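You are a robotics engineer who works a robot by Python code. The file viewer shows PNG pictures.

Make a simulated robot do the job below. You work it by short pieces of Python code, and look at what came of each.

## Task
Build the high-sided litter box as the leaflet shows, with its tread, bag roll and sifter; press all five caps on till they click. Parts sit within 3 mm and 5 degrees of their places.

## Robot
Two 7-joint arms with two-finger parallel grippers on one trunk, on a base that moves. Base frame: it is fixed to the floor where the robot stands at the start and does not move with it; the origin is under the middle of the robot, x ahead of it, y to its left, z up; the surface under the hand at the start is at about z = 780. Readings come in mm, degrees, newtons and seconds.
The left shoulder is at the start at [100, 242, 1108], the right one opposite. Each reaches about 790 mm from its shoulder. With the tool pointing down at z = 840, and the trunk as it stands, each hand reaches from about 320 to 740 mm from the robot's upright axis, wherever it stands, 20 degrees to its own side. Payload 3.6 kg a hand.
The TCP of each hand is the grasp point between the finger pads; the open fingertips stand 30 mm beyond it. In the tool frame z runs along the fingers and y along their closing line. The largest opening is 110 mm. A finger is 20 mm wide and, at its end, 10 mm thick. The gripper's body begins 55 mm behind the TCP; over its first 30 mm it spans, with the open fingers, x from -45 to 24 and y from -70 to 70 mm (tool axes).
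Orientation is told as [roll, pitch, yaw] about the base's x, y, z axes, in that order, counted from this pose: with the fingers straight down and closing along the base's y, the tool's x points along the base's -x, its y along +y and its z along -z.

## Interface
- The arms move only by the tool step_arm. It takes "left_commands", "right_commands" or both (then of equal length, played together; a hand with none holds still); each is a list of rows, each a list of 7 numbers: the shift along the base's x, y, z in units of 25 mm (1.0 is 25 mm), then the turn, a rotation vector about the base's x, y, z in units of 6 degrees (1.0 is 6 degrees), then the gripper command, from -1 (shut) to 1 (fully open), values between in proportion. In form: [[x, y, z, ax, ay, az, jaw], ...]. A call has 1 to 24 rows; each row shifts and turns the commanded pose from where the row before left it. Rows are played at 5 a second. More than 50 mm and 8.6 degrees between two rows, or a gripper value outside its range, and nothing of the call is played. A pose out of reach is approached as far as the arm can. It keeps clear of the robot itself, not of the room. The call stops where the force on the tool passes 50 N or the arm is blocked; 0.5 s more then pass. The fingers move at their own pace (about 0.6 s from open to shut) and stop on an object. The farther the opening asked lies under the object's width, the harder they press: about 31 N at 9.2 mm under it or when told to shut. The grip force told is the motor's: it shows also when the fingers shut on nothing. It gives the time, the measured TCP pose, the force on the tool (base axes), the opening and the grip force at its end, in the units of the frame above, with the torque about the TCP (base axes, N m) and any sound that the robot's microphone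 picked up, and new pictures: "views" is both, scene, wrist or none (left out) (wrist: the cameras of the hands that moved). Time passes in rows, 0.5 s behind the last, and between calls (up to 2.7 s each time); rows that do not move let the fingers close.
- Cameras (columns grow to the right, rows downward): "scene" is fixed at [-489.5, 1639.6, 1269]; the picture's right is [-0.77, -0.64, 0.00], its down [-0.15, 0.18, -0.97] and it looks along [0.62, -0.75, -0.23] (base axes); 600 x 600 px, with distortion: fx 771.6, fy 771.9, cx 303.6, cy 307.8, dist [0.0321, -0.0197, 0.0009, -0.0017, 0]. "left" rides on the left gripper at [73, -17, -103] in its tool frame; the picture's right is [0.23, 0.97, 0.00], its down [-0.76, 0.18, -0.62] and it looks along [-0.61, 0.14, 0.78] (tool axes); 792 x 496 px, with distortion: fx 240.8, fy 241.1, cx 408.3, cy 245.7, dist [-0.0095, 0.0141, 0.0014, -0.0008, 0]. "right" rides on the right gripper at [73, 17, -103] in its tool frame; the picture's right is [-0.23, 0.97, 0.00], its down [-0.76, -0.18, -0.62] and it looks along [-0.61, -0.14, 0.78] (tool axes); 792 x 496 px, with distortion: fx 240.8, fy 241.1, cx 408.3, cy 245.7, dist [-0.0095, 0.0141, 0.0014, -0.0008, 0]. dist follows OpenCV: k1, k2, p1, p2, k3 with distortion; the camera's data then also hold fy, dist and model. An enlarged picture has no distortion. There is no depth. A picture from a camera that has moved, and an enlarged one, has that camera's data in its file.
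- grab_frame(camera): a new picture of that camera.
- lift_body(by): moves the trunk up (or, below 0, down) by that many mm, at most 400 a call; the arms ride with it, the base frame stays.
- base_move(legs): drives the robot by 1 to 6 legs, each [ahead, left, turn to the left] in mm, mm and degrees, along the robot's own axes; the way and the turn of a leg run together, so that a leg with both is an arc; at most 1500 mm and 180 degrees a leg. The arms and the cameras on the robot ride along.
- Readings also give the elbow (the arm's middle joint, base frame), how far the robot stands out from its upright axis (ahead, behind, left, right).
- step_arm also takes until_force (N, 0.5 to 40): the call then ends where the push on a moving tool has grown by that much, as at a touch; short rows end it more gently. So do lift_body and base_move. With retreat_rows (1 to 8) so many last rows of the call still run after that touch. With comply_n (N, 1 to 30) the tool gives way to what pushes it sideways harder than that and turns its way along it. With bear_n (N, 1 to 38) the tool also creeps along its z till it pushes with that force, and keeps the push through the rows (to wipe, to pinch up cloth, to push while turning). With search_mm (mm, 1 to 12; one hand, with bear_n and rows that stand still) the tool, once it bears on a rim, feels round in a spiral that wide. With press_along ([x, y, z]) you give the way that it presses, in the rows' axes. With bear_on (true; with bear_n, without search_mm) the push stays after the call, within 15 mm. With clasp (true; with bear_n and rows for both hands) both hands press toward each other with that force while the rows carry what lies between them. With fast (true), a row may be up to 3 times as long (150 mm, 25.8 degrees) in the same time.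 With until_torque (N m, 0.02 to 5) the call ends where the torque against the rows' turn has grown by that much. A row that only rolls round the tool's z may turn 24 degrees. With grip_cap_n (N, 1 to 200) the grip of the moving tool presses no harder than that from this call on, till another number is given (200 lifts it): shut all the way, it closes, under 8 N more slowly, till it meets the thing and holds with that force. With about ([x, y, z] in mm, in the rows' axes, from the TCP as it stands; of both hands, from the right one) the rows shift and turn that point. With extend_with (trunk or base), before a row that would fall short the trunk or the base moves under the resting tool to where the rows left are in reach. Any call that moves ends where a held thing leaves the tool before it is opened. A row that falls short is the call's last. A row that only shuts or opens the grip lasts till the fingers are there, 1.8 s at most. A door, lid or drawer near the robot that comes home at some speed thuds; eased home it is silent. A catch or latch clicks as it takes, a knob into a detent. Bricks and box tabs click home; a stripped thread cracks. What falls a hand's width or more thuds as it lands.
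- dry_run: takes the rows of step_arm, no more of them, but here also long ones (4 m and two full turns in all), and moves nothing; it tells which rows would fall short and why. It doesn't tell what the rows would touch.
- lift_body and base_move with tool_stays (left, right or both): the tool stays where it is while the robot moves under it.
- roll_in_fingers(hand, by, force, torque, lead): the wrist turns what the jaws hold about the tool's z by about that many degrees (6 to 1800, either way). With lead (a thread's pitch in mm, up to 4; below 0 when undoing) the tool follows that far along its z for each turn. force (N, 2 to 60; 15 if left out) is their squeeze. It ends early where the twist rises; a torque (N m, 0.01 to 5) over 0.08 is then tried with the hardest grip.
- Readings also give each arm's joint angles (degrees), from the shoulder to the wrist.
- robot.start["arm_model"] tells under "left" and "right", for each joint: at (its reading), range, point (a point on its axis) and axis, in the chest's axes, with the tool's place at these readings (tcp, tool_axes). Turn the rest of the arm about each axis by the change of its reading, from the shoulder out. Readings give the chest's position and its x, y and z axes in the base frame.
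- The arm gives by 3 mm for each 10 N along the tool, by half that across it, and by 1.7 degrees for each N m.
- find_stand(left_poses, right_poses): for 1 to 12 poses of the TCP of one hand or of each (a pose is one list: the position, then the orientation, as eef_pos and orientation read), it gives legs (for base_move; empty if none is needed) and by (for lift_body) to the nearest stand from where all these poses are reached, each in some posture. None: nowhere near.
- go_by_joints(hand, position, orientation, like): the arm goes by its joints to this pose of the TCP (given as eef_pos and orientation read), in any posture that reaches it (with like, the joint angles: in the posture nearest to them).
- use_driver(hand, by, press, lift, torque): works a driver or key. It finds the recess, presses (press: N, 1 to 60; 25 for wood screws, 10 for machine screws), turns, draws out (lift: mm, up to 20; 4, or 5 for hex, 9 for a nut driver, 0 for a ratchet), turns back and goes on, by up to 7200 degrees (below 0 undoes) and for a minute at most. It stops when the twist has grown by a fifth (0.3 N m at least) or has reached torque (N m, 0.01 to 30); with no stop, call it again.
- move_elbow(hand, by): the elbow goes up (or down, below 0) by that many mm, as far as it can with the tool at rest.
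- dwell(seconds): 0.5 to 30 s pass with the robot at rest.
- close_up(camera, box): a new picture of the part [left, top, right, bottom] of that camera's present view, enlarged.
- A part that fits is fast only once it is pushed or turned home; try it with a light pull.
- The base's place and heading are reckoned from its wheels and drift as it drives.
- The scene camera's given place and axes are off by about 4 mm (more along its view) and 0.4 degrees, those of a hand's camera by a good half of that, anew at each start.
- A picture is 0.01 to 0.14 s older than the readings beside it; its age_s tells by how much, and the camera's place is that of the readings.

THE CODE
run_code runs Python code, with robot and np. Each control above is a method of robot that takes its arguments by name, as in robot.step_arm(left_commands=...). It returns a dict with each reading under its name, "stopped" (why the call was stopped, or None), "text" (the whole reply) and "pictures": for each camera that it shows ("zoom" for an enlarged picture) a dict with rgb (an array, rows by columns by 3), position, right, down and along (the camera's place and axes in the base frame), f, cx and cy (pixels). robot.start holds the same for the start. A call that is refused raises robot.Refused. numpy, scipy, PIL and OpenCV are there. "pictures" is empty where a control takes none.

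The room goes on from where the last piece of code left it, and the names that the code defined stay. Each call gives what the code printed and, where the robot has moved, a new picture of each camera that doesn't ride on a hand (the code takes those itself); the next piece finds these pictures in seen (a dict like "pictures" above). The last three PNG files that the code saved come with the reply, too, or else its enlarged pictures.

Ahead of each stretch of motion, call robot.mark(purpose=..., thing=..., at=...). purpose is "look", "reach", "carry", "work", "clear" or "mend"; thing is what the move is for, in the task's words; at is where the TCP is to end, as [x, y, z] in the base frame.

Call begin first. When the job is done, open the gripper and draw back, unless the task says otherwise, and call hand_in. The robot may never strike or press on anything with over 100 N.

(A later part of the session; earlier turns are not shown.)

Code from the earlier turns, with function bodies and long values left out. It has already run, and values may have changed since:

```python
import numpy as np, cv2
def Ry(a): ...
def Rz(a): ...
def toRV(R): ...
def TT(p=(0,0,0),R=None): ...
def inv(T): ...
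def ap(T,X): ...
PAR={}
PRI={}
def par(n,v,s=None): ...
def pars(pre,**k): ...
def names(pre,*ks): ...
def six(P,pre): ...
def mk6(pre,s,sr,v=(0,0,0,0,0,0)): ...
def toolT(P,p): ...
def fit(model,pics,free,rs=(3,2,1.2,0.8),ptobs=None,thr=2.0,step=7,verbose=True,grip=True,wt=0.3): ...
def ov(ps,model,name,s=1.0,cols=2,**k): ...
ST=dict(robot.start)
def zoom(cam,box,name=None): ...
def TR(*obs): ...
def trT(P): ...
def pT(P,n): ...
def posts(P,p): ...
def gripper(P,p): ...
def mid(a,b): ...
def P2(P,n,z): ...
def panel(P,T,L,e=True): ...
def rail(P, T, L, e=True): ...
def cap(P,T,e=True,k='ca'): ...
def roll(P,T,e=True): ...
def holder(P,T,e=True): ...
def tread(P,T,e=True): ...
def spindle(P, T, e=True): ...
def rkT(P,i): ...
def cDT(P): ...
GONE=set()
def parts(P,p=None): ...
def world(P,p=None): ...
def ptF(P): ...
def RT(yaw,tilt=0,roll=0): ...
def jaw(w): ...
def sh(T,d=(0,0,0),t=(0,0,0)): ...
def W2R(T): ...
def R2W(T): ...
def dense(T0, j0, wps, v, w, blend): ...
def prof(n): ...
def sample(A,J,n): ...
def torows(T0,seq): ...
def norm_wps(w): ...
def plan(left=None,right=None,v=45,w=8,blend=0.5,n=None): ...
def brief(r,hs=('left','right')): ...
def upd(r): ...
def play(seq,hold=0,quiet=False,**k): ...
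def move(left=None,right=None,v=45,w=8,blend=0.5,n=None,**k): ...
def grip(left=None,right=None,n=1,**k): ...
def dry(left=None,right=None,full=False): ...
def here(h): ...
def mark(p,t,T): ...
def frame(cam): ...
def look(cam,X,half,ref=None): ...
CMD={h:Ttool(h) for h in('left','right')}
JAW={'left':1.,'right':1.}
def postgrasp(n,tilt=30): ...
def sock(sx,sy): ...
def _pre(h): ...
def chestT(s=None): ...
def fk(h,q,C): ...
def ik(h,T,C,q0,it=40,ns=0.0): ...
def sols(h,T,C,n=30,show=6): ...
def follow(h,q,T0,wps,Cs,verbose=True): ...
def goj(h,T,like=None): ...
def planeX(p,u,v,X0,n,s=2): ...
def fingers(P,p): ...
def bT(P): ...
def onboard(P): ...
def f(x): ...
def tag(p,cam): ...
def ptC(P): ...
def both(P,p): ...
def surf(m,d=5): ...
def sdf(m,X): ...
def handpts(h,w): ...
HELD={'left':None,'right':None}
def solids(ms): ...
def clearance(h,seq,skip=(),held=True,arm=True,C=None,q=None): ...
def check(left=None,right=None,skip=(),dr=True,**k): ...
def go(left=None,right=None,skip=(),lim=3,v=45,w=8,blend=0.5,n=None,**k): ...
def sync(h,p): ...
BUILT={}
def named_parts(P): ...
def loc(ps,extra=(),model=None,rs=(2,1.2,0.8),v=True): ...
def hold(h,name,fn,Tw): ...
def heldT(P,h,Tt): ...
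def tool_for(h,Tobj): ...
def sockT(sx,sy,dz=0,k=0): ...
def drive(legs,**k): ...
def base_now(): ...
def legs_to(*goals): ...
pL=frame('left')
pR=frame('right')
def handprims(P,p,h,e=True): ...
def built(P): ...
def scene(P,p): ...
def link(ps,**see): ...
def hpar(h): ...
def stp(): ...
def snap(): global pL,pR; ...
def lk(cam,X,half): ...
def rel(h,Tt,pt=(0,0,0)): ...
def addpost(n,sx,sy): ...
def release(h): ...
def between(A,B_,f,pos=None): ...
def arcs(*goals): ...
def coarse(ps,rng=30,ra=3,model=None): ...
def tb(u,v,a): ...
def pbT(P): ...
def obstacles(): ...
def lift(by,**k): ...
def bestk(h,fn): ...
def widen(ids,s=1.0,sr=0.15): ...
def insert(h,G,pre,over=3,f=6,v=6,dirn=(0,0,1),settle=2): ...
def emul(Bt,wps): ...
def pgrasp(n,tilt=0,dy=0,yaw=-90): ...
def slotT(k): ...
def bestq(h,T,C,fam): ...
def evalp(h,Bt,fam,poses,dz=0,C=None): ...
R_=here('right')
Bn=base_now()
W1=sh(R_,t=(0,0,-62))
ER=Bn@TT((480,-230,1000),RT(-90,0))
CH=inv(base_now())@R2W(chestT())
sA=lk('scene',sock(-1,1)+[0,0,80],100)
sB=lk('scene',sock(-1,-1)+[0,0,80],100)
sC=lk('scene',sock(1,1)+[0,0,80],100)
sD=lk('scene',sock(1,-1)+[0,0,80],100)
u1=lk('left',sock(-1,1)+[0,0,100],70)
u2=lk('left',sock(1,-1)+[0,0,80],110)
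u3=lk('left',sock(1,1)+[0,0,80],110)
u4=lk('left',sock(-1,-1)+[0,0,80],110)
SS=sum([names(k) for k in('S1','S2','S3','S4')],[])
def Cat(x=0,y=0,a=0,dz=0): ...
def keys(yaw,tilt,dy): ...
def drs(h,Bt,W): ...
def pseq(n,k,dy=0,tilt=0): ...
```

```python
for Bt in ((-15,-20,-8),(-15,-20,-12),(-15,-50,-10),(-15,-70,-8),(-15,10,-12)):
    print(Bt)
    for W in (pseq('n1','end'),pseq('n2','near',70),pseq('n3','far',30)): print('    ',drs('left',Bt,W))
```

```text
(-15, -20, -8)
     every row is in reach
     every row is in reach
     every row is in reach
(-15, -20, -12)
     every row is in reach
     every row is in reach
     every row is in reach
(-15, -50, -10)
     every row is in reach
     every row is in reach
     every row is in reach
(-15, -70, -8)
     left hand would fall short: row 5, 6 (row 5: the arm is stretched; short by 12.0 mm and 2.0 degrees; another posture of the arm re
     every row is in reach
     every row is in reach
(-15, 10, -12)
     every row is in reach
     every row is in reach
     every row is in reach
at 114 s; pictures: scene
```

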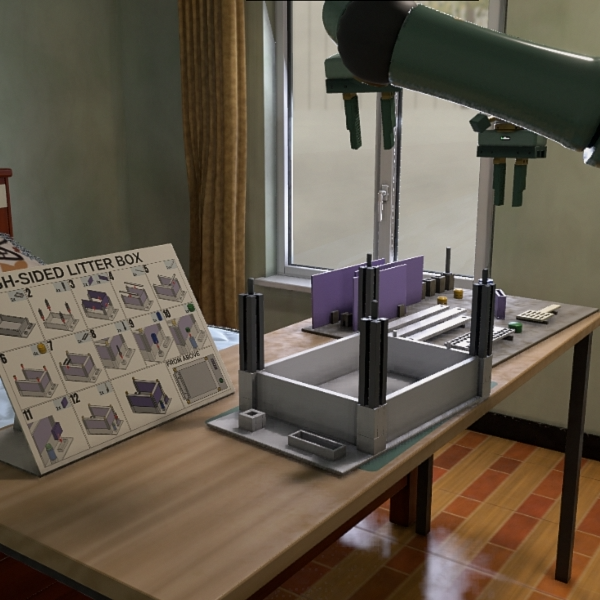

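```python
mark('reach','short wall panel',pgrasp('n1'))
drive(arcs((-22,-10,-11)))
snap();coarse([pL,pR],36,3)
fit(scene,[pR,pL],stp(),rs=(3,2),step=9);Bn=base_now();print(Bn[:3,3],np.degrees(np.arctan2(Bn[1,0],Bn[0,0])))
sync('left',pL);sync('right',pR)
for W in (pseq('n1','end'),pseq('n2','near',70),pseq('n3','far',30)): dry(W)
ov([pL,pR],scene,'a.png',1.0)
```

```text
t 120.2 stop None
 L pos [486.6, 27.7, 1259.2] ori [0.0, -14.9, -81.0] F [-0.8, 0.4, -0.5] M [-0.01, 0.01, 0.0] open 40.0 grip 0.0 elbow [324, 302, 1352]
 R pos [399.8, -314.8, 1152.1] ori [-0.1, 0.2, -97.7] F [0.0, -0.3, -0.6] M [-0.01, -0.01, 0.01] open 24.2 grip 0.0 elbow [174, -499, 1320]
 base [-45.2, -25.5, -7.5] stands out [579.0, 304.0, 437.0, 514.0]
 coarse [21.84  3.   -9.   -0.6 ] median 6.2
 coarse [ 22.35   2.   -10.    -0.2 ] median 18.55
  st6.x 16.49(0.21), st6.y 5.22(0.60), st6.a -2.51(0.06)
  med|res| mm: ['0.59/186/201', '1.00/602/647']
[-28.71 -20.28   0.  ] -10.012818193997742
dry: every row is in reach
dry: every row is in reach
dry: every row is in reach
at 120 s; pictures: scene, a.png
```

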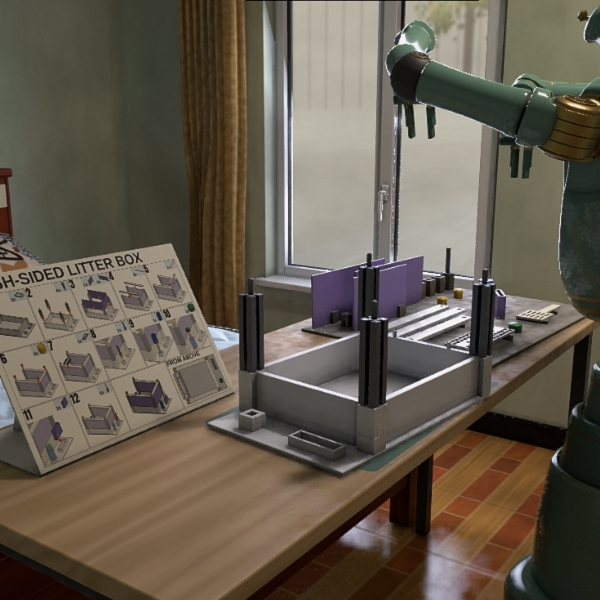

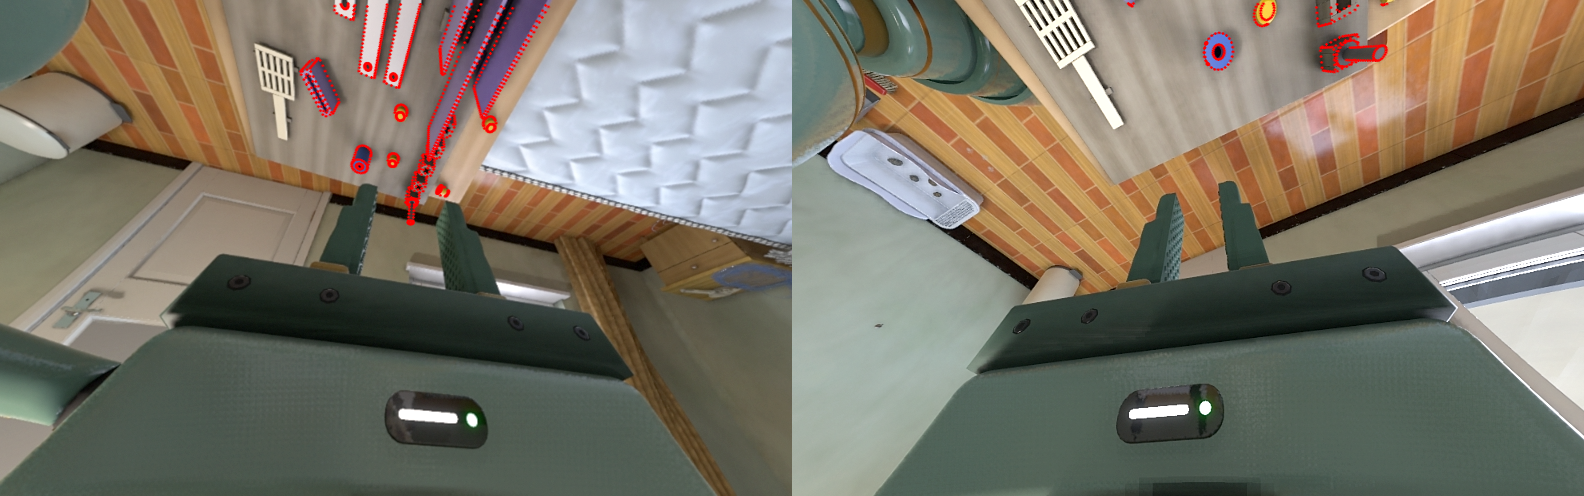

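```python
def pgrasp(n,tilt=0,dy=0,yaw=-90):
    T=P2(PAR,n,PAR['zb']+PAR['pa.H']);return T@TT((0,dy,-8),RT(yaw,tilt))
G=pgrasp('n1')
go(left=[sh(G,(-10,-10,150)),(sh(G,(0,0,55)),24)])
snap();widen([pL['pid']])
l1=zoom('left',[200,0,600,260]);sA=lk('scene',(580,100,860),190);link([l1],left=pL,right=pR)
loc([l1,pL,sA],stp()+names('n1')+names('n2')+names('n3'),scene)
ov([l1,sA],scene,'a.png',1.0)
```

```text
clear left (9 rows): finger-n1 20@8, finger-n2 23@8 | q [80, 34, -84, 78, 110, -102, -4] margin 20
t 122.5 stop None
 L pos [519.3, 122.2, 963.6] ori [-0.1, -0.1, -86.5] F [-0.1, 0.0, -0.6] M [0.0, 0.0, 0.0] open 24.0 grip 0.0 elbow [321, 331, 1197]
  left joints allow a turn about the tool's z of: [170.0, -200.0]
  k39.x 0.03(1.00), k39.y 0.01(1.00), k39.z -0.42(0.39), k39.rx 0.02(0.10), k39.ry -0.01(0.10), k39.rz 0.01(0.15), st6.x 16.71(1.08), st6.y 6.79(1.82), st6.a -2.67(0.16), n1.x 545.69(0.21), n1.y 102.19(0.60), n1.a 0.77(0.11), n2.x 585.65(0.24), n2.y 2.29(0.52), n2.a -0.14(0.11), n3.x 635.48(0.33), n3.y 107.57(0.89), n3.a 0.79(0.18)
  med|res| mm: ['0.09/733/887', '0.35/520/657', '0.12/1425/1528']
at 122 s; pictures: scene, a.png
```

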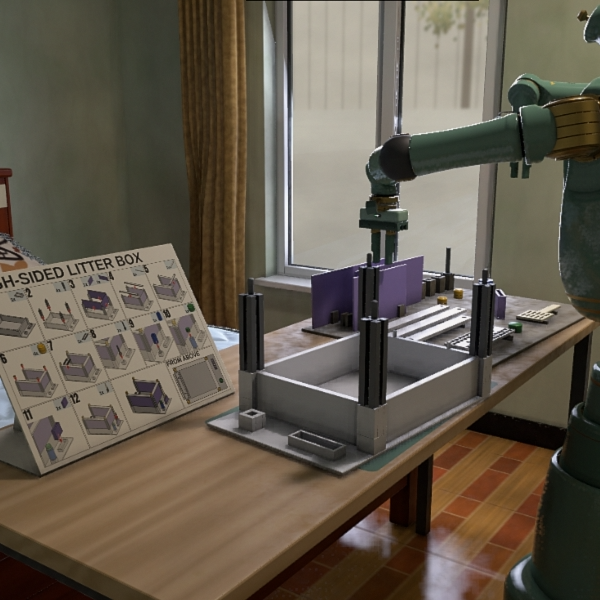

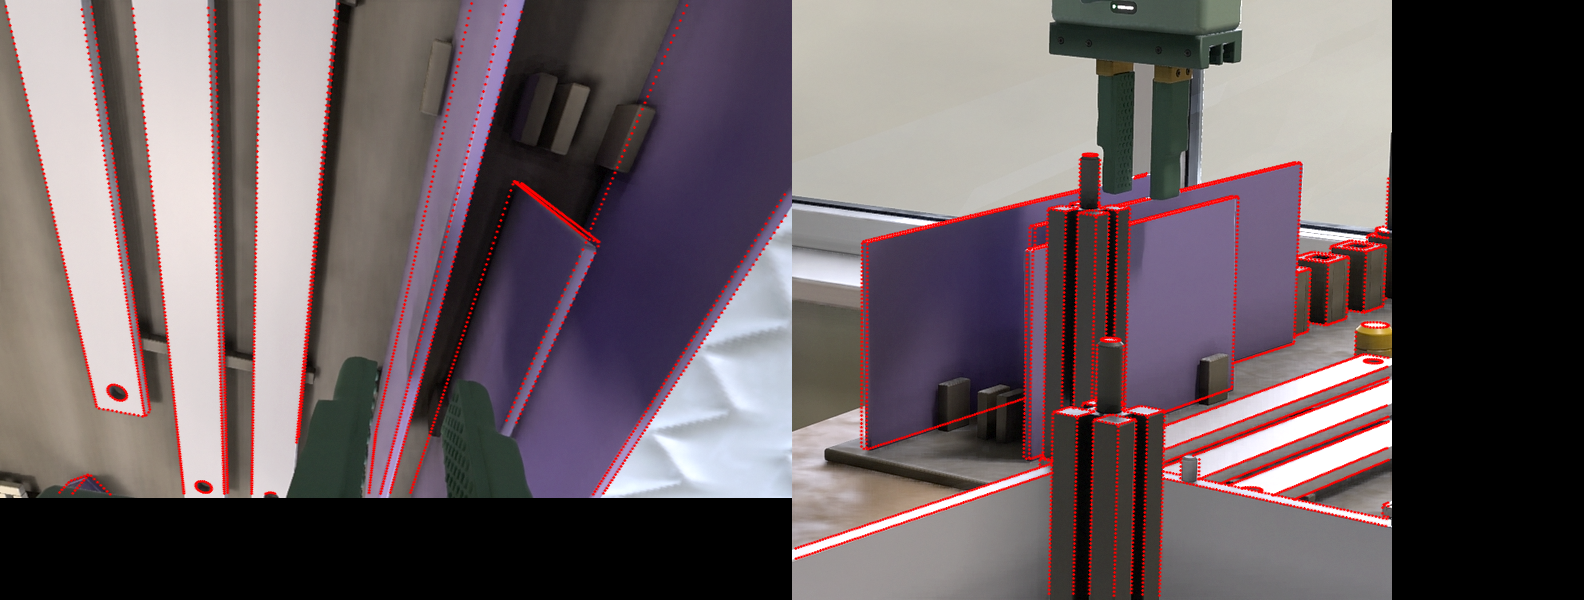

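```python
G=pgrasp('n1')
go(left=[sh(G,(0,0,25)),(G,16)],skip=('n1',),v=30)
r=grip(left=0,n=2);assert 1<r['left_opening']<6
panS=lambda P,T,e=True:panel(P,T,P['pa.S'],e); panL=lambda P,T,e=True:panel(P,T,P['pa.L'],e)
hold('left','n1',panS,P2(PAR,'n1',PAR['zb']))
def postT(P,n):
    sx,sy={'S1':(1,-1),'S2':(1,1),'S3':(-1,1),'S4':(-1,-1)}[n]
    return trT(P)@TT((sx*P['tr.B']/2,sy*P['tr.A']/2,P['tr.H']))@six(P,n)
ENDS={'far':('S1','S2'),'near':('S4','S3'),'end':('S2','S3')}
def slotAt(k,h):
    a,b=[ap(postT(PAR,n),(0,0,h)) for n in ENDS[k]];d=b-a
    return TT(((a[0]+b[0])/2,(a[1]+b[1])/2,PAR['tr.H']),Rz(np.degrees(np.arctan2(-d[0],d[1]))))
BL=PAR['po.bl']
Hh=tool_for('left',sh(slotAt('end',BL),(0,0,BL+5)))
mark('carry','short wall panel',sh(Hh,(0,0,-BL-5)))
go(left=[sh(G,(0,0,70)),sh(G,(-20,20,170)),TT((430,330,1170),between(G,Hh,.35)[:3,:3]),sh(Hh,(20,-50,58)),sh(Hh,(0,0,45)),Hh],lim=2)
snap();widen([pL['pid']])
sA=lk('scene',ap(postT(PAR,'S2'),(0,0,150)),70);sB=lk('scene',ap(postT(PAR,'S3'),(0,0,150)),70);l1=zoom('left',[250,0,600,230]);link([l1],left=pL,right=pR)
ov([sA,sB,l1,pL],scene,'a.png',1.0)
```

```text
clear left (2 rows): finger-n2 14@1, body-n2 47@1, body-n3 50@1 | q [76, 32, -87, 73, 104, -93, -9] margin 55
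t 123.4 stop None
 L pos [522.5, 121.7, 904.1] ori [-0.2, -0.1, -86.5] F [-0.8, -0.2, 0.2] M [0.02, -0.01, 0.01] open 16.2 grip 0.0 elbow [319, 316, 1166]
  left joints allow a turn about the tool's z of: [160.0, -200.0]
t 124.1 stop None
 L pos [519.9, 121.2, 905.1] ori [-0.9, -0.1, -86.5] F [-4.8, 0.4, 0.4] M [0.04, 0.39, -0.02] open 4.9 grip 31.2 elbow [319, 316, 1166]
  left joints allow a turn about the tool's z of: [160.0, -200.0]
 clear left (22 rows): held-S2 4@20, held-S3 4@21, held-board 12@0, held-table 19@0, finger-n2 20@0, held-S1 27@9 | q [83, 108, -75, 55, 130, -117, -4] margin 13
t 129.4 stop None
 L pos [197.8, 747.8, 1110.5] ori [0.0, 0.1, 1.8] F [0.5, 0.3, -1.8] M [0.03, 0.01, -0.02] open 4.9 grip 30.8 elbow [16, 524, 1259]
  left joints allow a turn about the tool's z of: [180.0, -180.0]
at 129 s; pictures: scene, a.png
```

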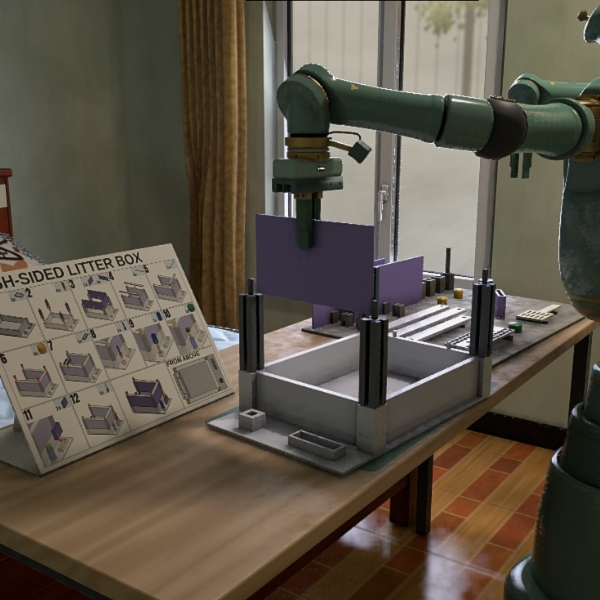

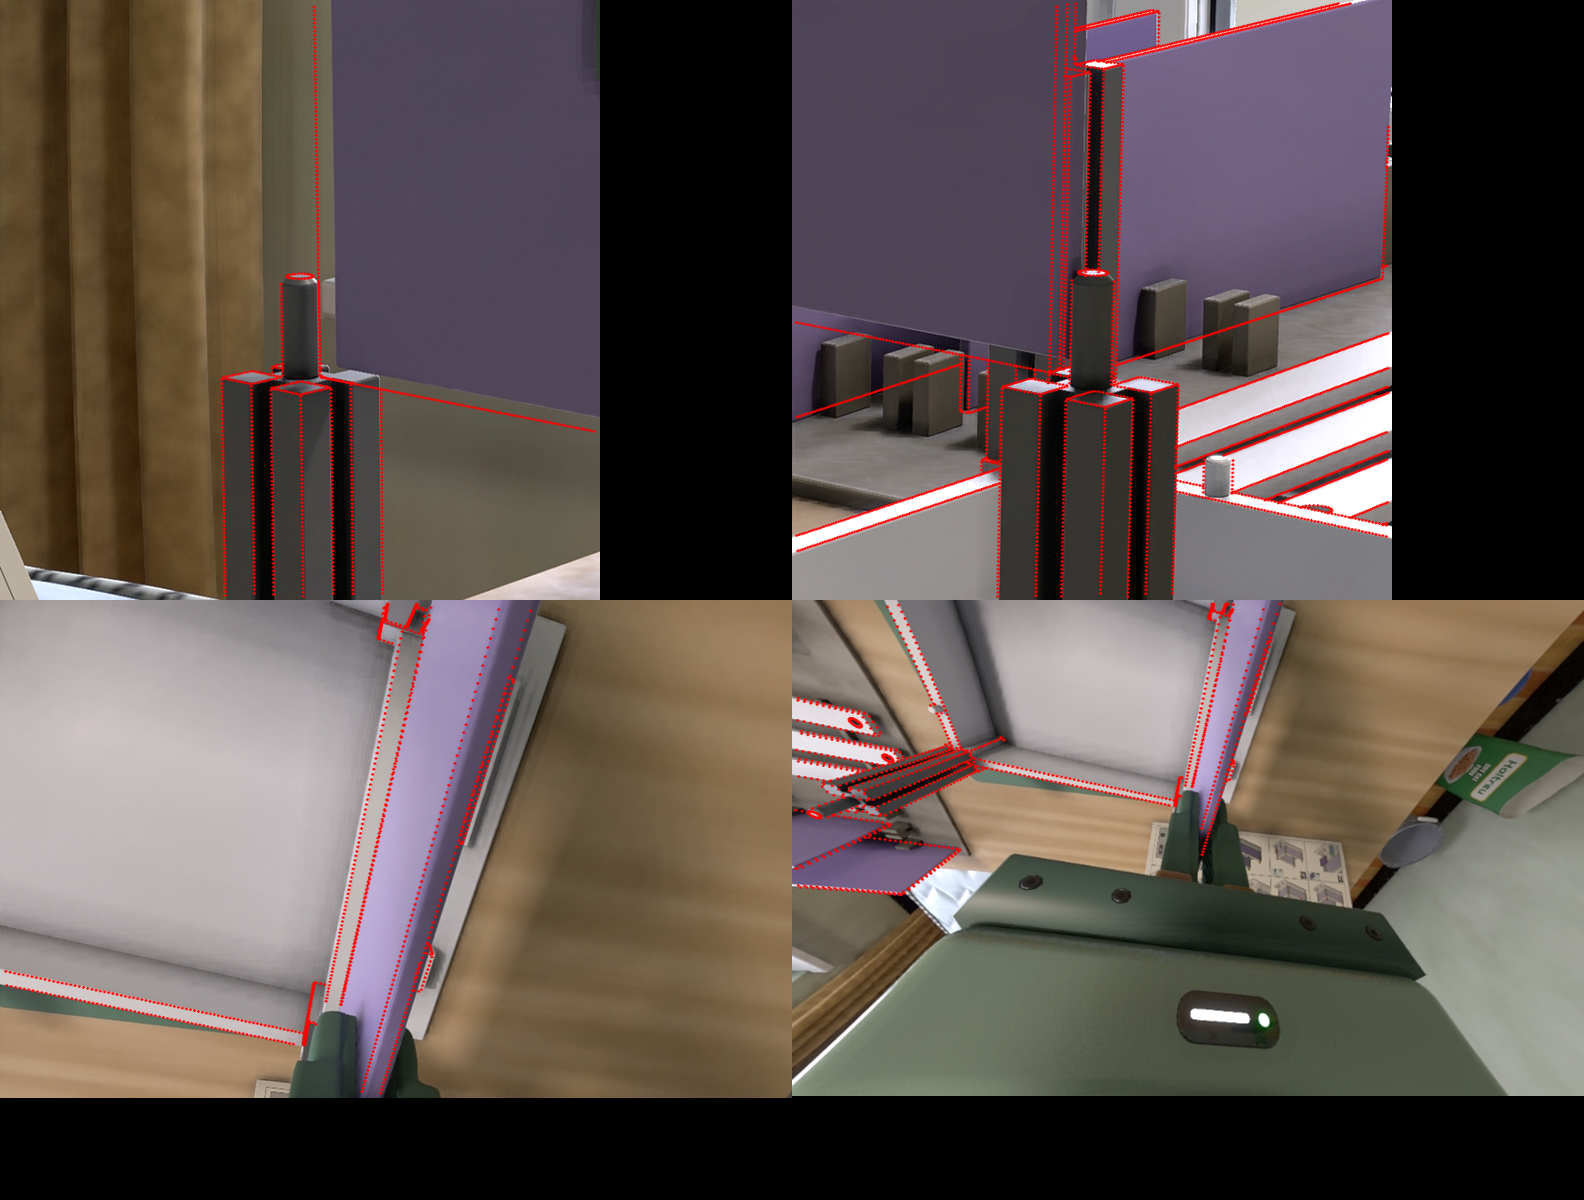

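```python
PAR['pa.t']=4.7
for j in 'xz': PRI['hleft.'+j]=(0,4)
PAR['hleft.z']=-3;PAR['hleft.x']=2
sC=lk('scene',ap(slotAt('end',BL),(0,0,170)),150);l2=zoom('left',[0,0,400,260]);link([l2],left=pL,right=pR)
PS=[sA,sB,sC,l1,l2]
loc(PS,hpar('left'),scene,rs=(4,2.5,1.5),v=False)
loc(PS,hpar('left')+names('S2')+names('S3')+names('pa','S','H','t'),scene,rs=(1.2,0.8,0.5))
def relp(k,L):
    S=sh(slotAt(k,BL),(0,0,BL));D=inv(S)@heldT(PAR,'left',here('left'))
    print(' ends (across,along,up)',ap(D,(0,-L/2,0))+[0,L/2,0],ap(D,(0,L/2,0))-[0,L/2,0],'rot',toRV(D[:3,:3]),'span',np.linalg.norm(ap(postT(PAR,ENDS[k][0]),(0,0,BL))-ap(postT(PAR,ENDS[k][1]),(0,0,BL))).round(1))
relp('end',PAR['pa.S'])
ov([sA,sB,l1,sC],scene,'a.png',1.0)
```

```text
k41.x 0.20(0.25), k41.y -0.44(0.23), k41.z -0.05(0.31), k41.rx -0.01(0.04), k41.ry -0.09(0.05), k41.rz -0.06(0.03), hleft.x 5.96(0.37), hleft.y -0.23(0.16), hleft.z -3.81(0.34), hleft.rx -0.17(0.10), hleft.ry 0.05(0.09), hleft.rz -0.01(0.16), S2.x 0.07(0.26), S2.y -0.08(0.25), S2.z 0.21(0.20), S2.rx 0.50(0.28), S2.ry 0.35(0.28), S2.rz 0.83(0.48), S3.x 0.21(0.27), S3.y -0.30(0.23), S3.z 0.17(0.19), S3.rx 0.57(0.28), S3.ry 0.44(0.21), S3.rz -0.13(0.42), pa.S 230.18(0.63), pa.H 128.35(0.08), pa.t 4.67(0.17)
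  med|res| mm: ['0.12/326/350', '0.09/1021/1171', '0.19/967/1050', '0.21/376/384', '0.25/765/803']
 ends (across,along,up) [0.37 6.07 5.83] [0.38 6.07 6.04] rot [ 0.05 -0.12 -0.  ] span 249.9
at 129 s; pictures: a.png
```

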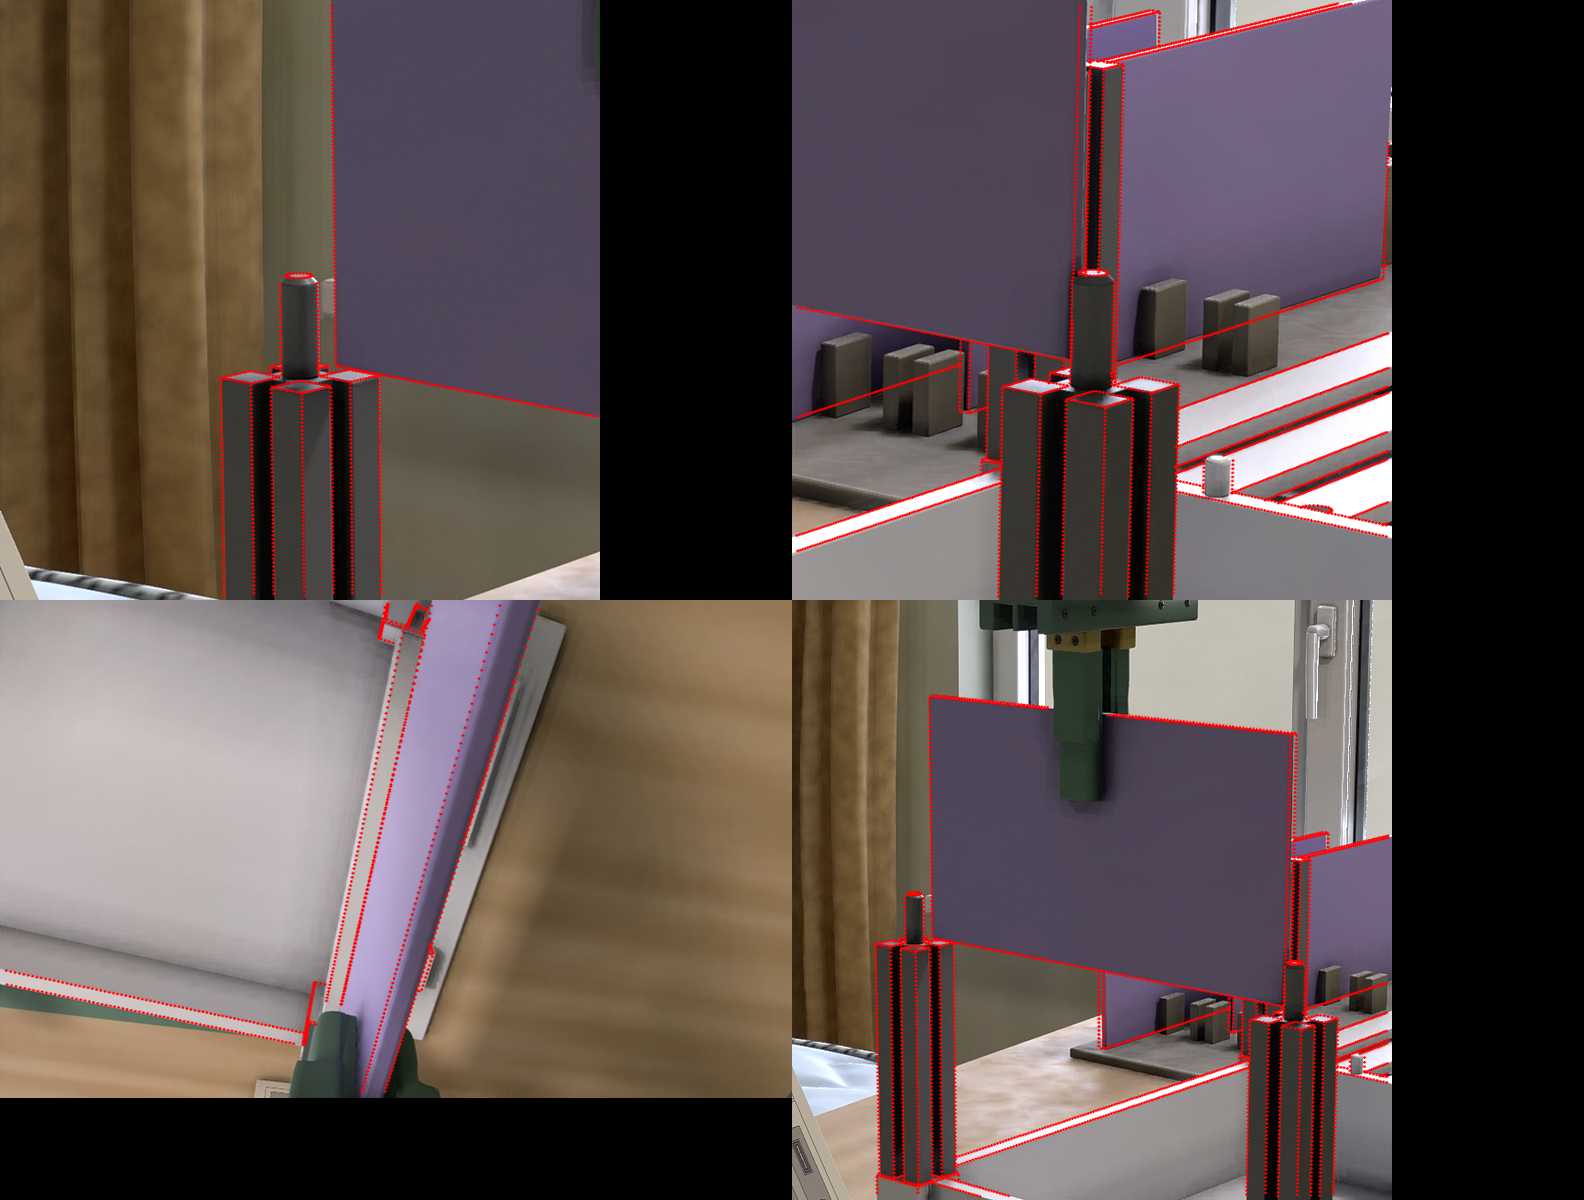

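```python
def slide_panel(k,f=5,over=4):
    top=tool_for('left',sh(slotAt(k,BL),(0,0,BL+3)));G=tool_for('left',slotAt(k,BL/2));j=JAW['left']
    A=W2R(top);Bq=W2R(sh(G,(0,0,-over)));A2=sh(A,(0,0,-8))
    seq=[(sh(A,(0,0,1.5)),j),(sh(A,(0,0,0.8)),j),(A,j),(sh(A,(0,0,-4)),j),(A2,j)]+[(between(A2,Bq,i/19),j) for i in range(1,20)]
    r=play({'left':seq},until_force=f);print(' left to go',(here('left')[:3,3]-G[:3,3]).round(1));return r
r=slide_panel('end')
```

```text
(left off its aim by 5.6 mm 0.5 deg; aim reset)
t 136.3 stop stopped in row 24 (left hand): the force on the tool changed by as much as was asked; the commanded pose now lies on the row's line, as far along as the tool got
 L pos [203.4, 746.1, 976.6] ori [0.3, -0.1, 1.7] F [-0.2, 1.8, -1.5] M [0.21, -0.11, -0.04] open 4.9 grip 30.7 elbow [25, 524, 1232]
  left joints allow a turn about the tool's z of: [160.0, -190.0] | stopped in row 24 (left hand): the force on the tool changed by as much as was asked; the commanded pose now lies on the row's line, as far along as the tool got
 left to go [ 1.3 -1.5  1.3]
at 136 s; pictures: scene
```

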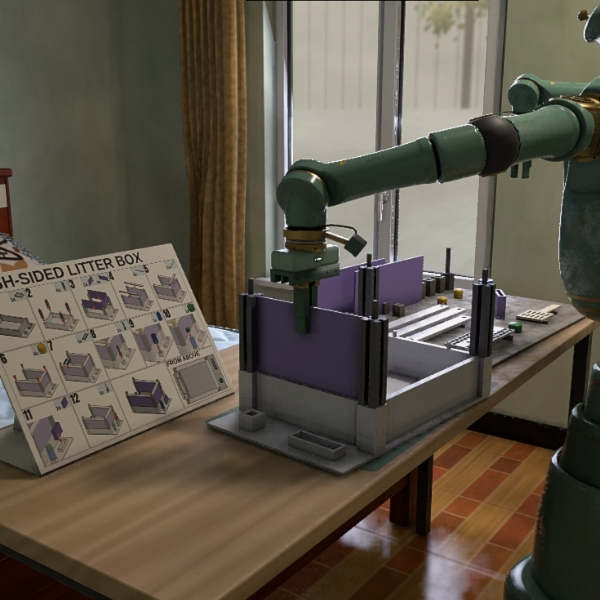

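```python
def addpanel(k,L):
    n='W'+k;mk6(n,1.0,0.5)
    def f(P):
        g=lambda s:P['tr.'+s]
        T=trT(P)@{'far':TT((g('B')/2,0,g('H'))),'near':TT((-g('B')/2,0,g('H'))),'end':TT((0,g('A')/2,g('H')),Rz(90))}[k]
        return panel(P,T@six(P,n),P['pa.'+L])
    BUILT[n]=f
release('left');addpanel('end','S')
def P2(P,n,z):
    T=TT((P[n+'.x'],P[n+'.y'],z),Rz(P[n+'.a']))
    return T@TT(R=Ry(P[n+'.l'])) if n+'.l' in P else T
par('n2.l',0,2);par('n3.l',0,2)
for dy in (0,30,50): print(dy,drs('left',(Bn[0,3],Bn[1,3],-10.2),pseq('n2','near',dy)),'|',drs('left',(Bn[0,3],Bn[1,3],-10.2),pseq('n3','far',dy)))
```

```text
0 every row is in reach | every row is in reach
30 every row is in reach | every row is in reach
50 every row is in reach | every row is in reach
at 136 s; pictures: scene
```

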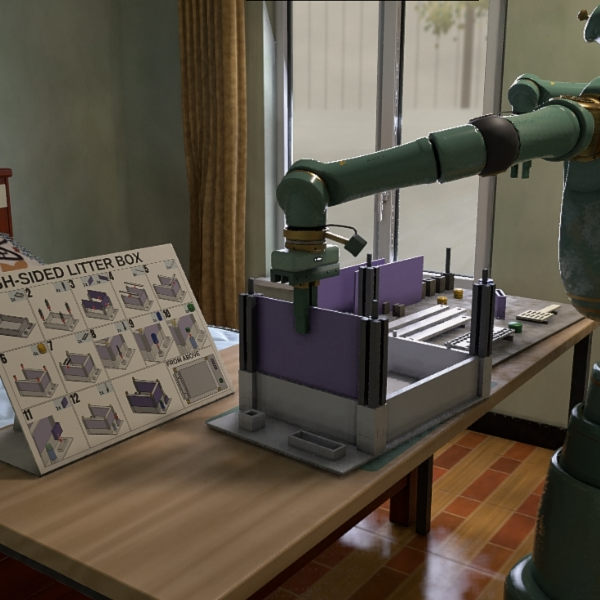

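```python
print(drs('left',(Bn[0,3],Bn[1,3],-10.2),pseq('n2','far',20)),'|',drs('left',(Bn[0,3],Bn[1,3],-10.2),pseq('n3','near',30)))
def pgrasp(n,tilt=0,dy=0,yaw=-90):
    T=P2(PAR,n,PAR['zb']);c=ap(T,(0,dy,PAR['pa.H']-8));c2=ap(T,(0,dy,0));c[:2]=0.6*c[:2]+0.4*c2[:2]
    return TT(c,RT(PAR[n+'.a']+yaw,tilt))
def to_panel(n,dy,what):
    L_=here('left');G=pgrasp(n,0,dy)
    mark('clear',what,sh(L_,(0,0,80)))
    grip(left=24,n=1,quiet=True)
    mark('reach','long wall panel',G)
    go(left=[sh(L_,(0,0,105)),TT((430,330,1100),between(L_,G,.6)[:3,:3]),sh(G,(-10,10,120)),sh(G,(0,0,55))],skip=[k for k in BUILT if k[0]=='W'],lim=5)
    snap();widen([pL['pid']])
    l1=zoom('left',[200,0,600,260]);sA=lk('scene',(600,50,860),190);link([l1],left=pL,right=pR)
    loc([l1,pL,sA],sum([names(k) for k in('n2','n3') if k not in GONE],[]),scene,rs=(3,2,1.2,0.8))
    ov([l1,sA],scene,'a.png',1.0)
to_panel('n2',20,'short wall panel')
```

```text
every row is in reach | every row is in reach
 clear left (23 rows): finger-n2 20@22, finger-n3 31@22, finger-S1 51@10 | q [79, 15, -78, 53, 106, -105, -10] margin 31
t 142.3 stop None
 L pos [564.2, 46.1, 959.0] ori [-0.5, 0.2, -87.1] F [0.4, -0.4, -0.1] M [-0.01, -0.02, -0.01] open 23.7 grip 0.0 elbow [344, 226, 1183]
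  left joints allow a turn about the tool's z of: [160.0, -190.0]
  k43.x -0.36(0.41), k43.y 0.51(0.23), k43.z -1.34(0.38), k43.rx 0.06(0.08), k43.ry -0.11(0.09), k43.rz -0.07(0.04), n2.x 587.94(0.25), n2.y 0.35(0.46), n2.a -0.19(0.08), n2.l -1.15(0.12), n3.x 636.58(0.56), n3.y 106.61(0.85), n3.a 0.81(0.14), n3.l -0.42(0.23)
  med|res| mm: ['0.12/762/828', '0.25/505/587', '0.12/1392/1469']
at 142 s; pictures: scene, a.png
```

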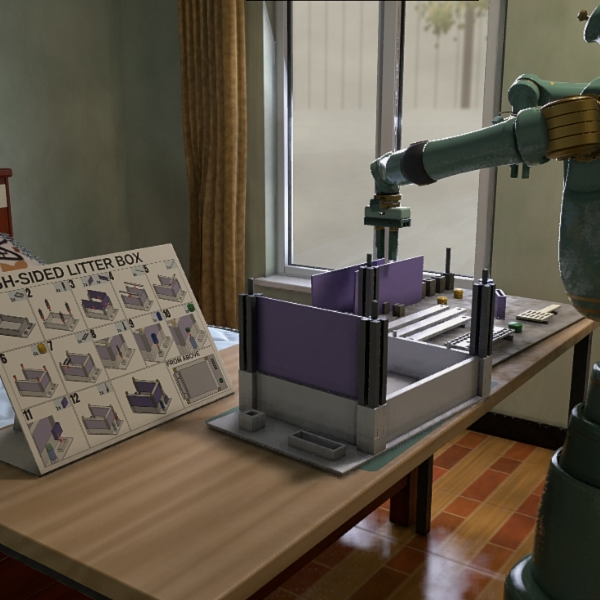

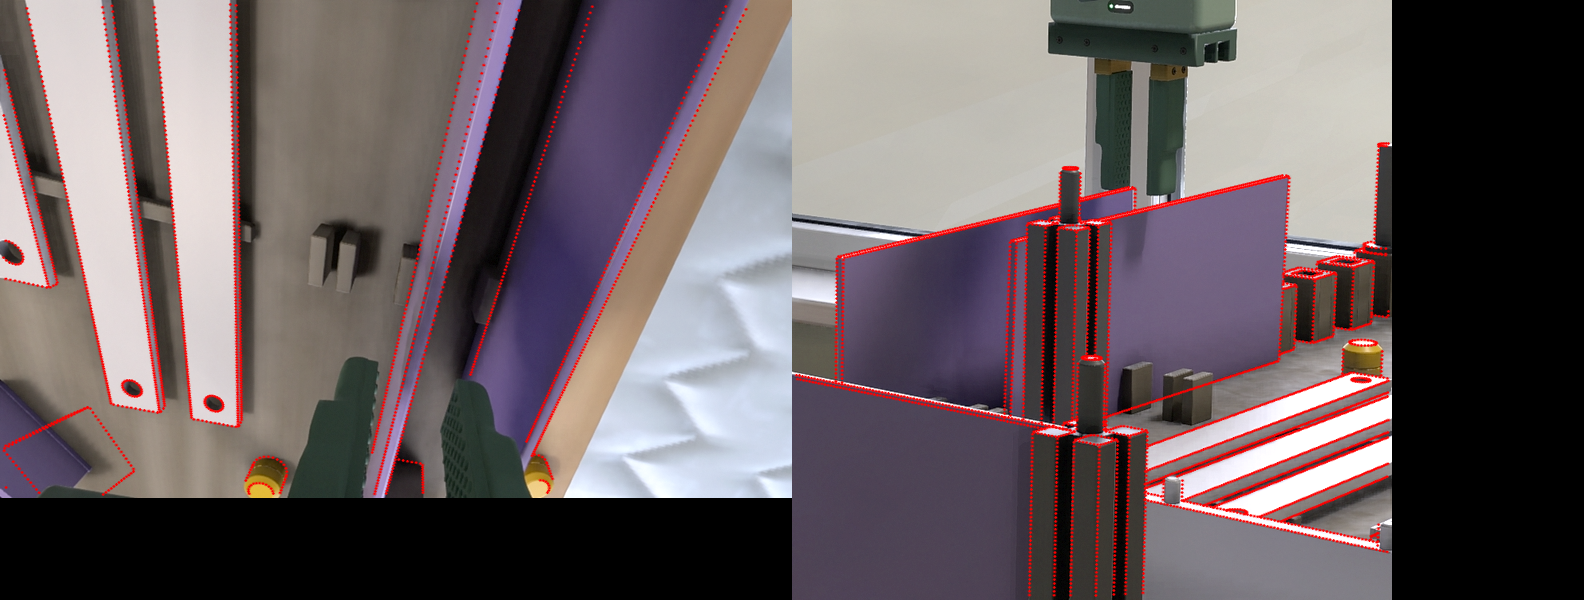

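```python
def carry_panel(n,k,dy):
    G=pgrasp(n,0,dy)
    go(left=[sh(G,(0,0,25)),(G,16)],skip=(n,),v=25)
    r=grip(left=0,n=2);assert 1<r['left_opening']<6.5
    pg=frame('left');Tg=toolT(PAR,pg);print(' grasp err',Tg[:3,3]-G[:3,3])
    X=inv(Tg)@TT((PAR[n+'.x'],PAR[n+'.y'],PAR['zb']),Rz(PAR[n+'.a']));X0=inv(G)@TT((PAR[n+'.x'],PAR[n+'.y'],PAR['zb']),Rz(PAR[n+'.a']))
    X0[:3,3]=[X[0,3],0,X[2,3]]
    HELD['left']=(n,panL,X0);GONE.add(n);mk6('hleft',2.5,1.0);PRI['hleft.y']=(0,0.4)
    Hh=tool_for('left',sh(slotAt(k,BL),(0,0,BL+5)))
    mark('carry','long wall panel',sh(Hh,(0,0,-BL-5)))
    Hi=sh(Hh,(0,0,30))
    go(left=[sh(G,(0,0,70)),sh(G,(-15,15,200)),TT(((G[0,3]+Hh[0,3])/2,330,1175),between(G,Hh,.5)[:3,:3]),sh(Hh,(0,-30,60)),Hi],lim=2)
    return look_panel(k)
def look_panel(k):
    global PS
    snap();widen([pL['pid']])
    a,b=ENDS[k];sA=lk('scene',ap(postT(PAR,a),(0,0,160)),75);sB=lk('scene',ap(postT(PAR,b),(0,0,160)),75);l1=zoom('left',[250,0,600,230]);l2=zoom('left',[0,0,400,260]);l3=zoom('left',[400,0,792,260]);link([l1,l2,l3],left=pL,right=pR)
    PS=[sA,sB,l1,l2,l3]
    loc(PS,hpar('left'),scene,rs=(4,2.5,1.5),v=False)
    loc(PS,hpar('left')+names(a)+names(b)+['pa.L'],scene,rs=(1.2,0.8,0.5))
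    relp(k,PAR['pa.L'])
    ov([sA,sB,l1,pL],scene,'a.png',1.0)
carry_panel('n2','far',20)
```

```text
clear left (3 rows): finger-n3 22@1, body-n3 47@2 | q [76, 11, -80, 45, 101, -96, -17] margin 34
t 143.3 stop None
 L pos [564.9, 39.5, 906.4] ori [0.0, 0.2, -87.9] F [-0.4, 0.1, -0.5] M [-0.04, 0.0, -0.01] open 16.1 grip 0.1 elbow [332, 204, 1158]
  left joints allow a turn about the tool's z of: [150.0, -190.0]
t 144.1 stop None
 L pos [565.2, 41.1, 905.2] ori [0.1, 0.2, -87.9] F [1.5, -0.1, 0.4] M [-0.01, -0.02, 0.03] open 4.8 grip 30.6 elbow [335, 205, 1157]
  left joints allow a turn about the tool's z of: [150.0, -190.0]
 grasp err [-0.56 -0.76 -1.14]
 clear left (20 rows): held-rack 6@0, held-S1 10@19, held-S2 10@19, held-board 13@0, held-table 20@0, finger-n3 29@0 | q [100, 99, -79, 81, 136, -133, -50] margin 16
t 149.3 stop None
 L pos [327.6, 600.8, 1144.2] ori [0.1, 0.1, -88.8] F [0.5, 0.2, -2.4] M [0.08, -0.01, 0.02] open 4.8 grip 30.9 elbow [59, 526, 1254]
  left joints allow a turn about the tool's z of: [130.0, -230.0]
  k46.x 0.27(0.55), k46.y -0.02(0.44), k46.z 0.07(0.42), k46.rx -0.02(0.08), k46.ry 0.03(0.08), k46.rz -0.06(0.05), hleft.x 1.85(0.79), hleft.y -0.27(0.12), hleft.z -1.54(0.41), hleft.rx -0.10(0.06), hleft.ry -0.11(0.11), hleft.rz -0.10(0.10), S1.x 0.07(0.31), S1.y -0.06(0.35), S1.z 0.26(0.20), S1.rx 0.48(0.38), S1.ry 0.33(0.28), S1.rz 0.92(0.54), S2.x 0.02(0.36), S2.y -0.14(0.36), S2.z 0.28(0.22), S2.rx 0.53(0.32), S2.ry 0.47(0.32), S2.rz -0.18(0.65), pa.L 309.23(0.76)
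  med|res| mm: ['0.10/557/576', '0.10/308/386', '0.17/279/297', '0.16/409/428', '0.07/151/171']
 ends (across,along,up) [ 2.3  -0.83 37.94] [ 3.17 -0.83 37.47] rot [-0.09 -0.2  -0.16] span 329.7
at 149 s; pictures: scene, a.png
```

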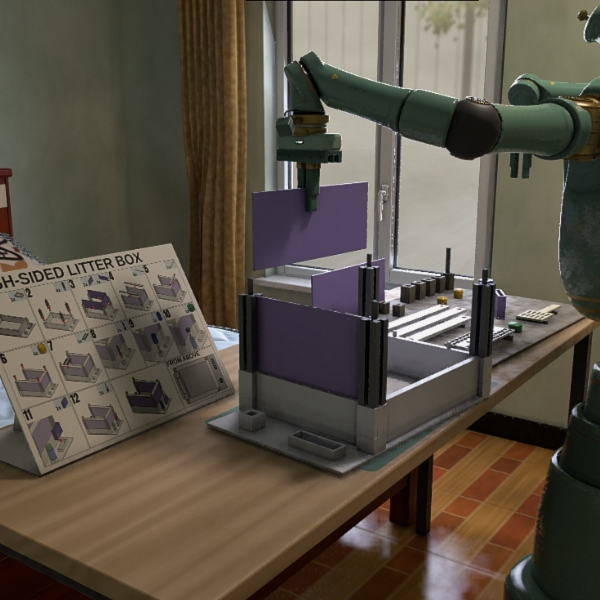

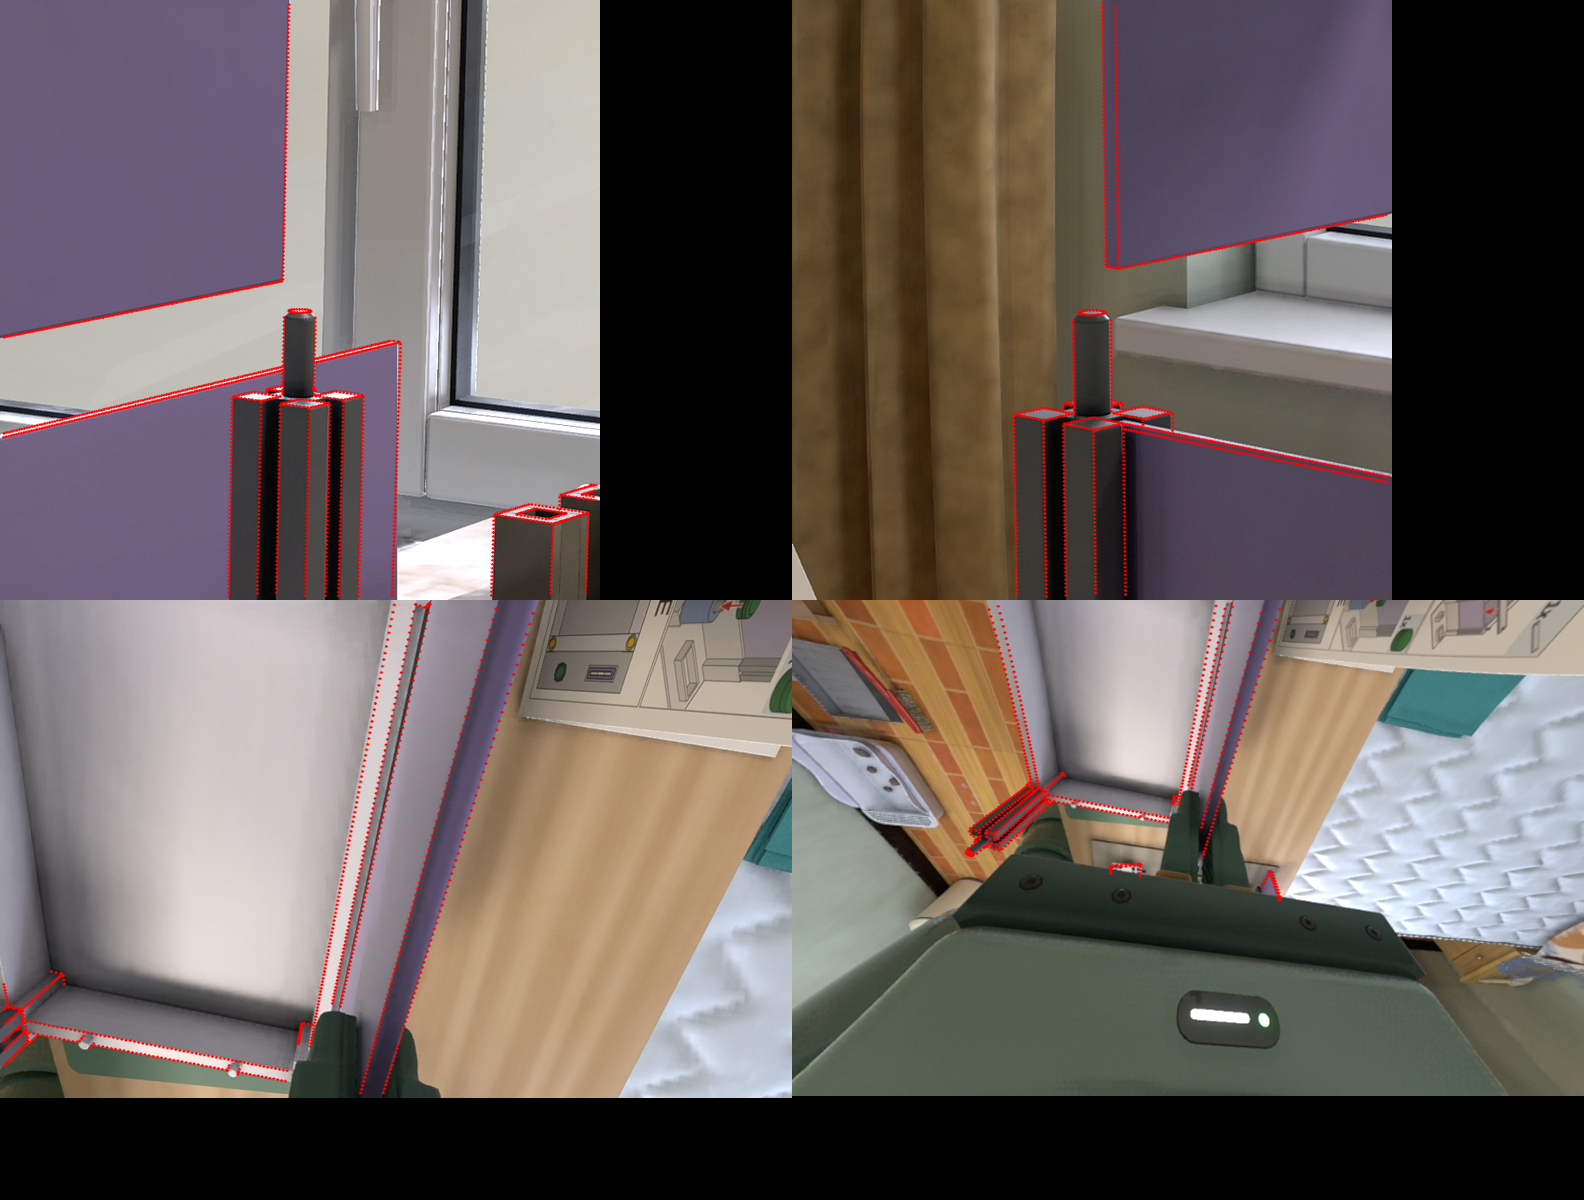

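```python
def tighten():
    for n in('S1','S2','S3','S4'): pars(n,x=(0,0.35),y=(0,0.35),z=(0,0.15),rx=(0,0.08),ry=(0,0.08),rz=(0,1.5))
tighten();PAR['po.bl']=BL=129.8
loc(PS,hpar('left')+names('S1')+names('S2')+['pa.L','po.bl'],scene,rs=(1.2,0.8,0.5));BL=PAR['po.bl']
relp('far',PAR['pa.L'])
Hh=tool_for('left',sh(slotAt('far',BL),(0,0,BL+4)))
go(left=[sh(Hh,(0,0,25)),Hh],lim=2,v=15)
look_panel('far')
```

```text
k46.x 0.31(0.55), k46.y -0.03(0.44), k46.z 0.05(0.42), k46.rx -0.02(0.08), k46.ry 0.03(0.08), k46.rz -0.05(0.05), hleft.x 1.85(0.79), hleft.y -0.26(0.12), hleft.z -1.53(0.41), hleft.rx -0.10(0.06), hleft.ry -0.11(0.10), hleft.rz -0.10(0.10), S1.x 0.00(0.23), S1.y 0.01(0.29), S1.z -0.02(0.13), S1.rx 0.00(0.08), S1.ry -0.00(0.07), S1.rz 0.94(0.54), S2.x -0.07(0.27), S2.y -0.14(0.27), S2.z 0.04(0.13), S2.rx 0.01(0.07), S2.ry -0.00(0.07), S2.rz -0.18(0.64), pa.L 309.12(0.75), po.bl 130.10(0.14)
  med|res| mm: ['0.10/556/575', '0.10/308/388', '0.16/278/297', '0.18/404/428', '0.07/154/172']
 ends (across,along,up) [ 3.07 -1.97 37.32] [ 4.35 -1.97 36.83] rot [-0.09 -0.21 -0.24] span 329.8
 clear left (3 rows): held-S1 2@2, held-S2 3@2, held-Wend 13@2 | q [98, 101, -84, 84, 131, -123, -56] margin 30
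t 150.3 stop None
 L pos [322.8, 603.8, 1110.3] ori [0.2, 0.1, -88.3] F [0.4, -0.1, -2.4] M [0.07, -0.04, 0.0] open 4.8 grip 30.8 elbow [48, 526, 1248]
  left joints allow a turn about the tool's z of: [120.0, -230.0]
  k48.x -0.27(0.56), k48.y 0.27(0.39), k48.z -1.36(0.43), k48.rx 0.11(0.08), k48.ry -0.01(0.08), k48.rz -0.03(0.05), hleft.x 1.92(0.78), hleft.y -0.29(0.13), hleft.z -1.36(0.41), hleft.rx -0.10(0.06), hleft.ry -0.18(0.11), hleft.rz -0.02(0.11), S1.x 0.01(0.23), S1.y 0.01(0.29), S1.z -0.01(0.11), S1.rx 0.00(0.08), S1.ry -0.00(0.07), S1.rz 0.99(0.55), S2.x -0.10(0.27), S2.y -0.13(0.26), S2.z 0.01(0.11), S2.rx 0.01(0.07), S2.ry -0.00(0.07), S2.rz 0.12(0.66), pa.L 308.41(0.80)
  med|res| mm: ['0.10/460/483', '0.10/334/416', '0.09/250/254', '0.15/372/382', '0.06/162/163']
 ends (across,along,up) [-0.66  0.24  4.39] [-1.17  0.23  3.96] rot [-0.08 -0.14  0.1 ] span 329.8
at 150 s; pictures: scene, a.png
```

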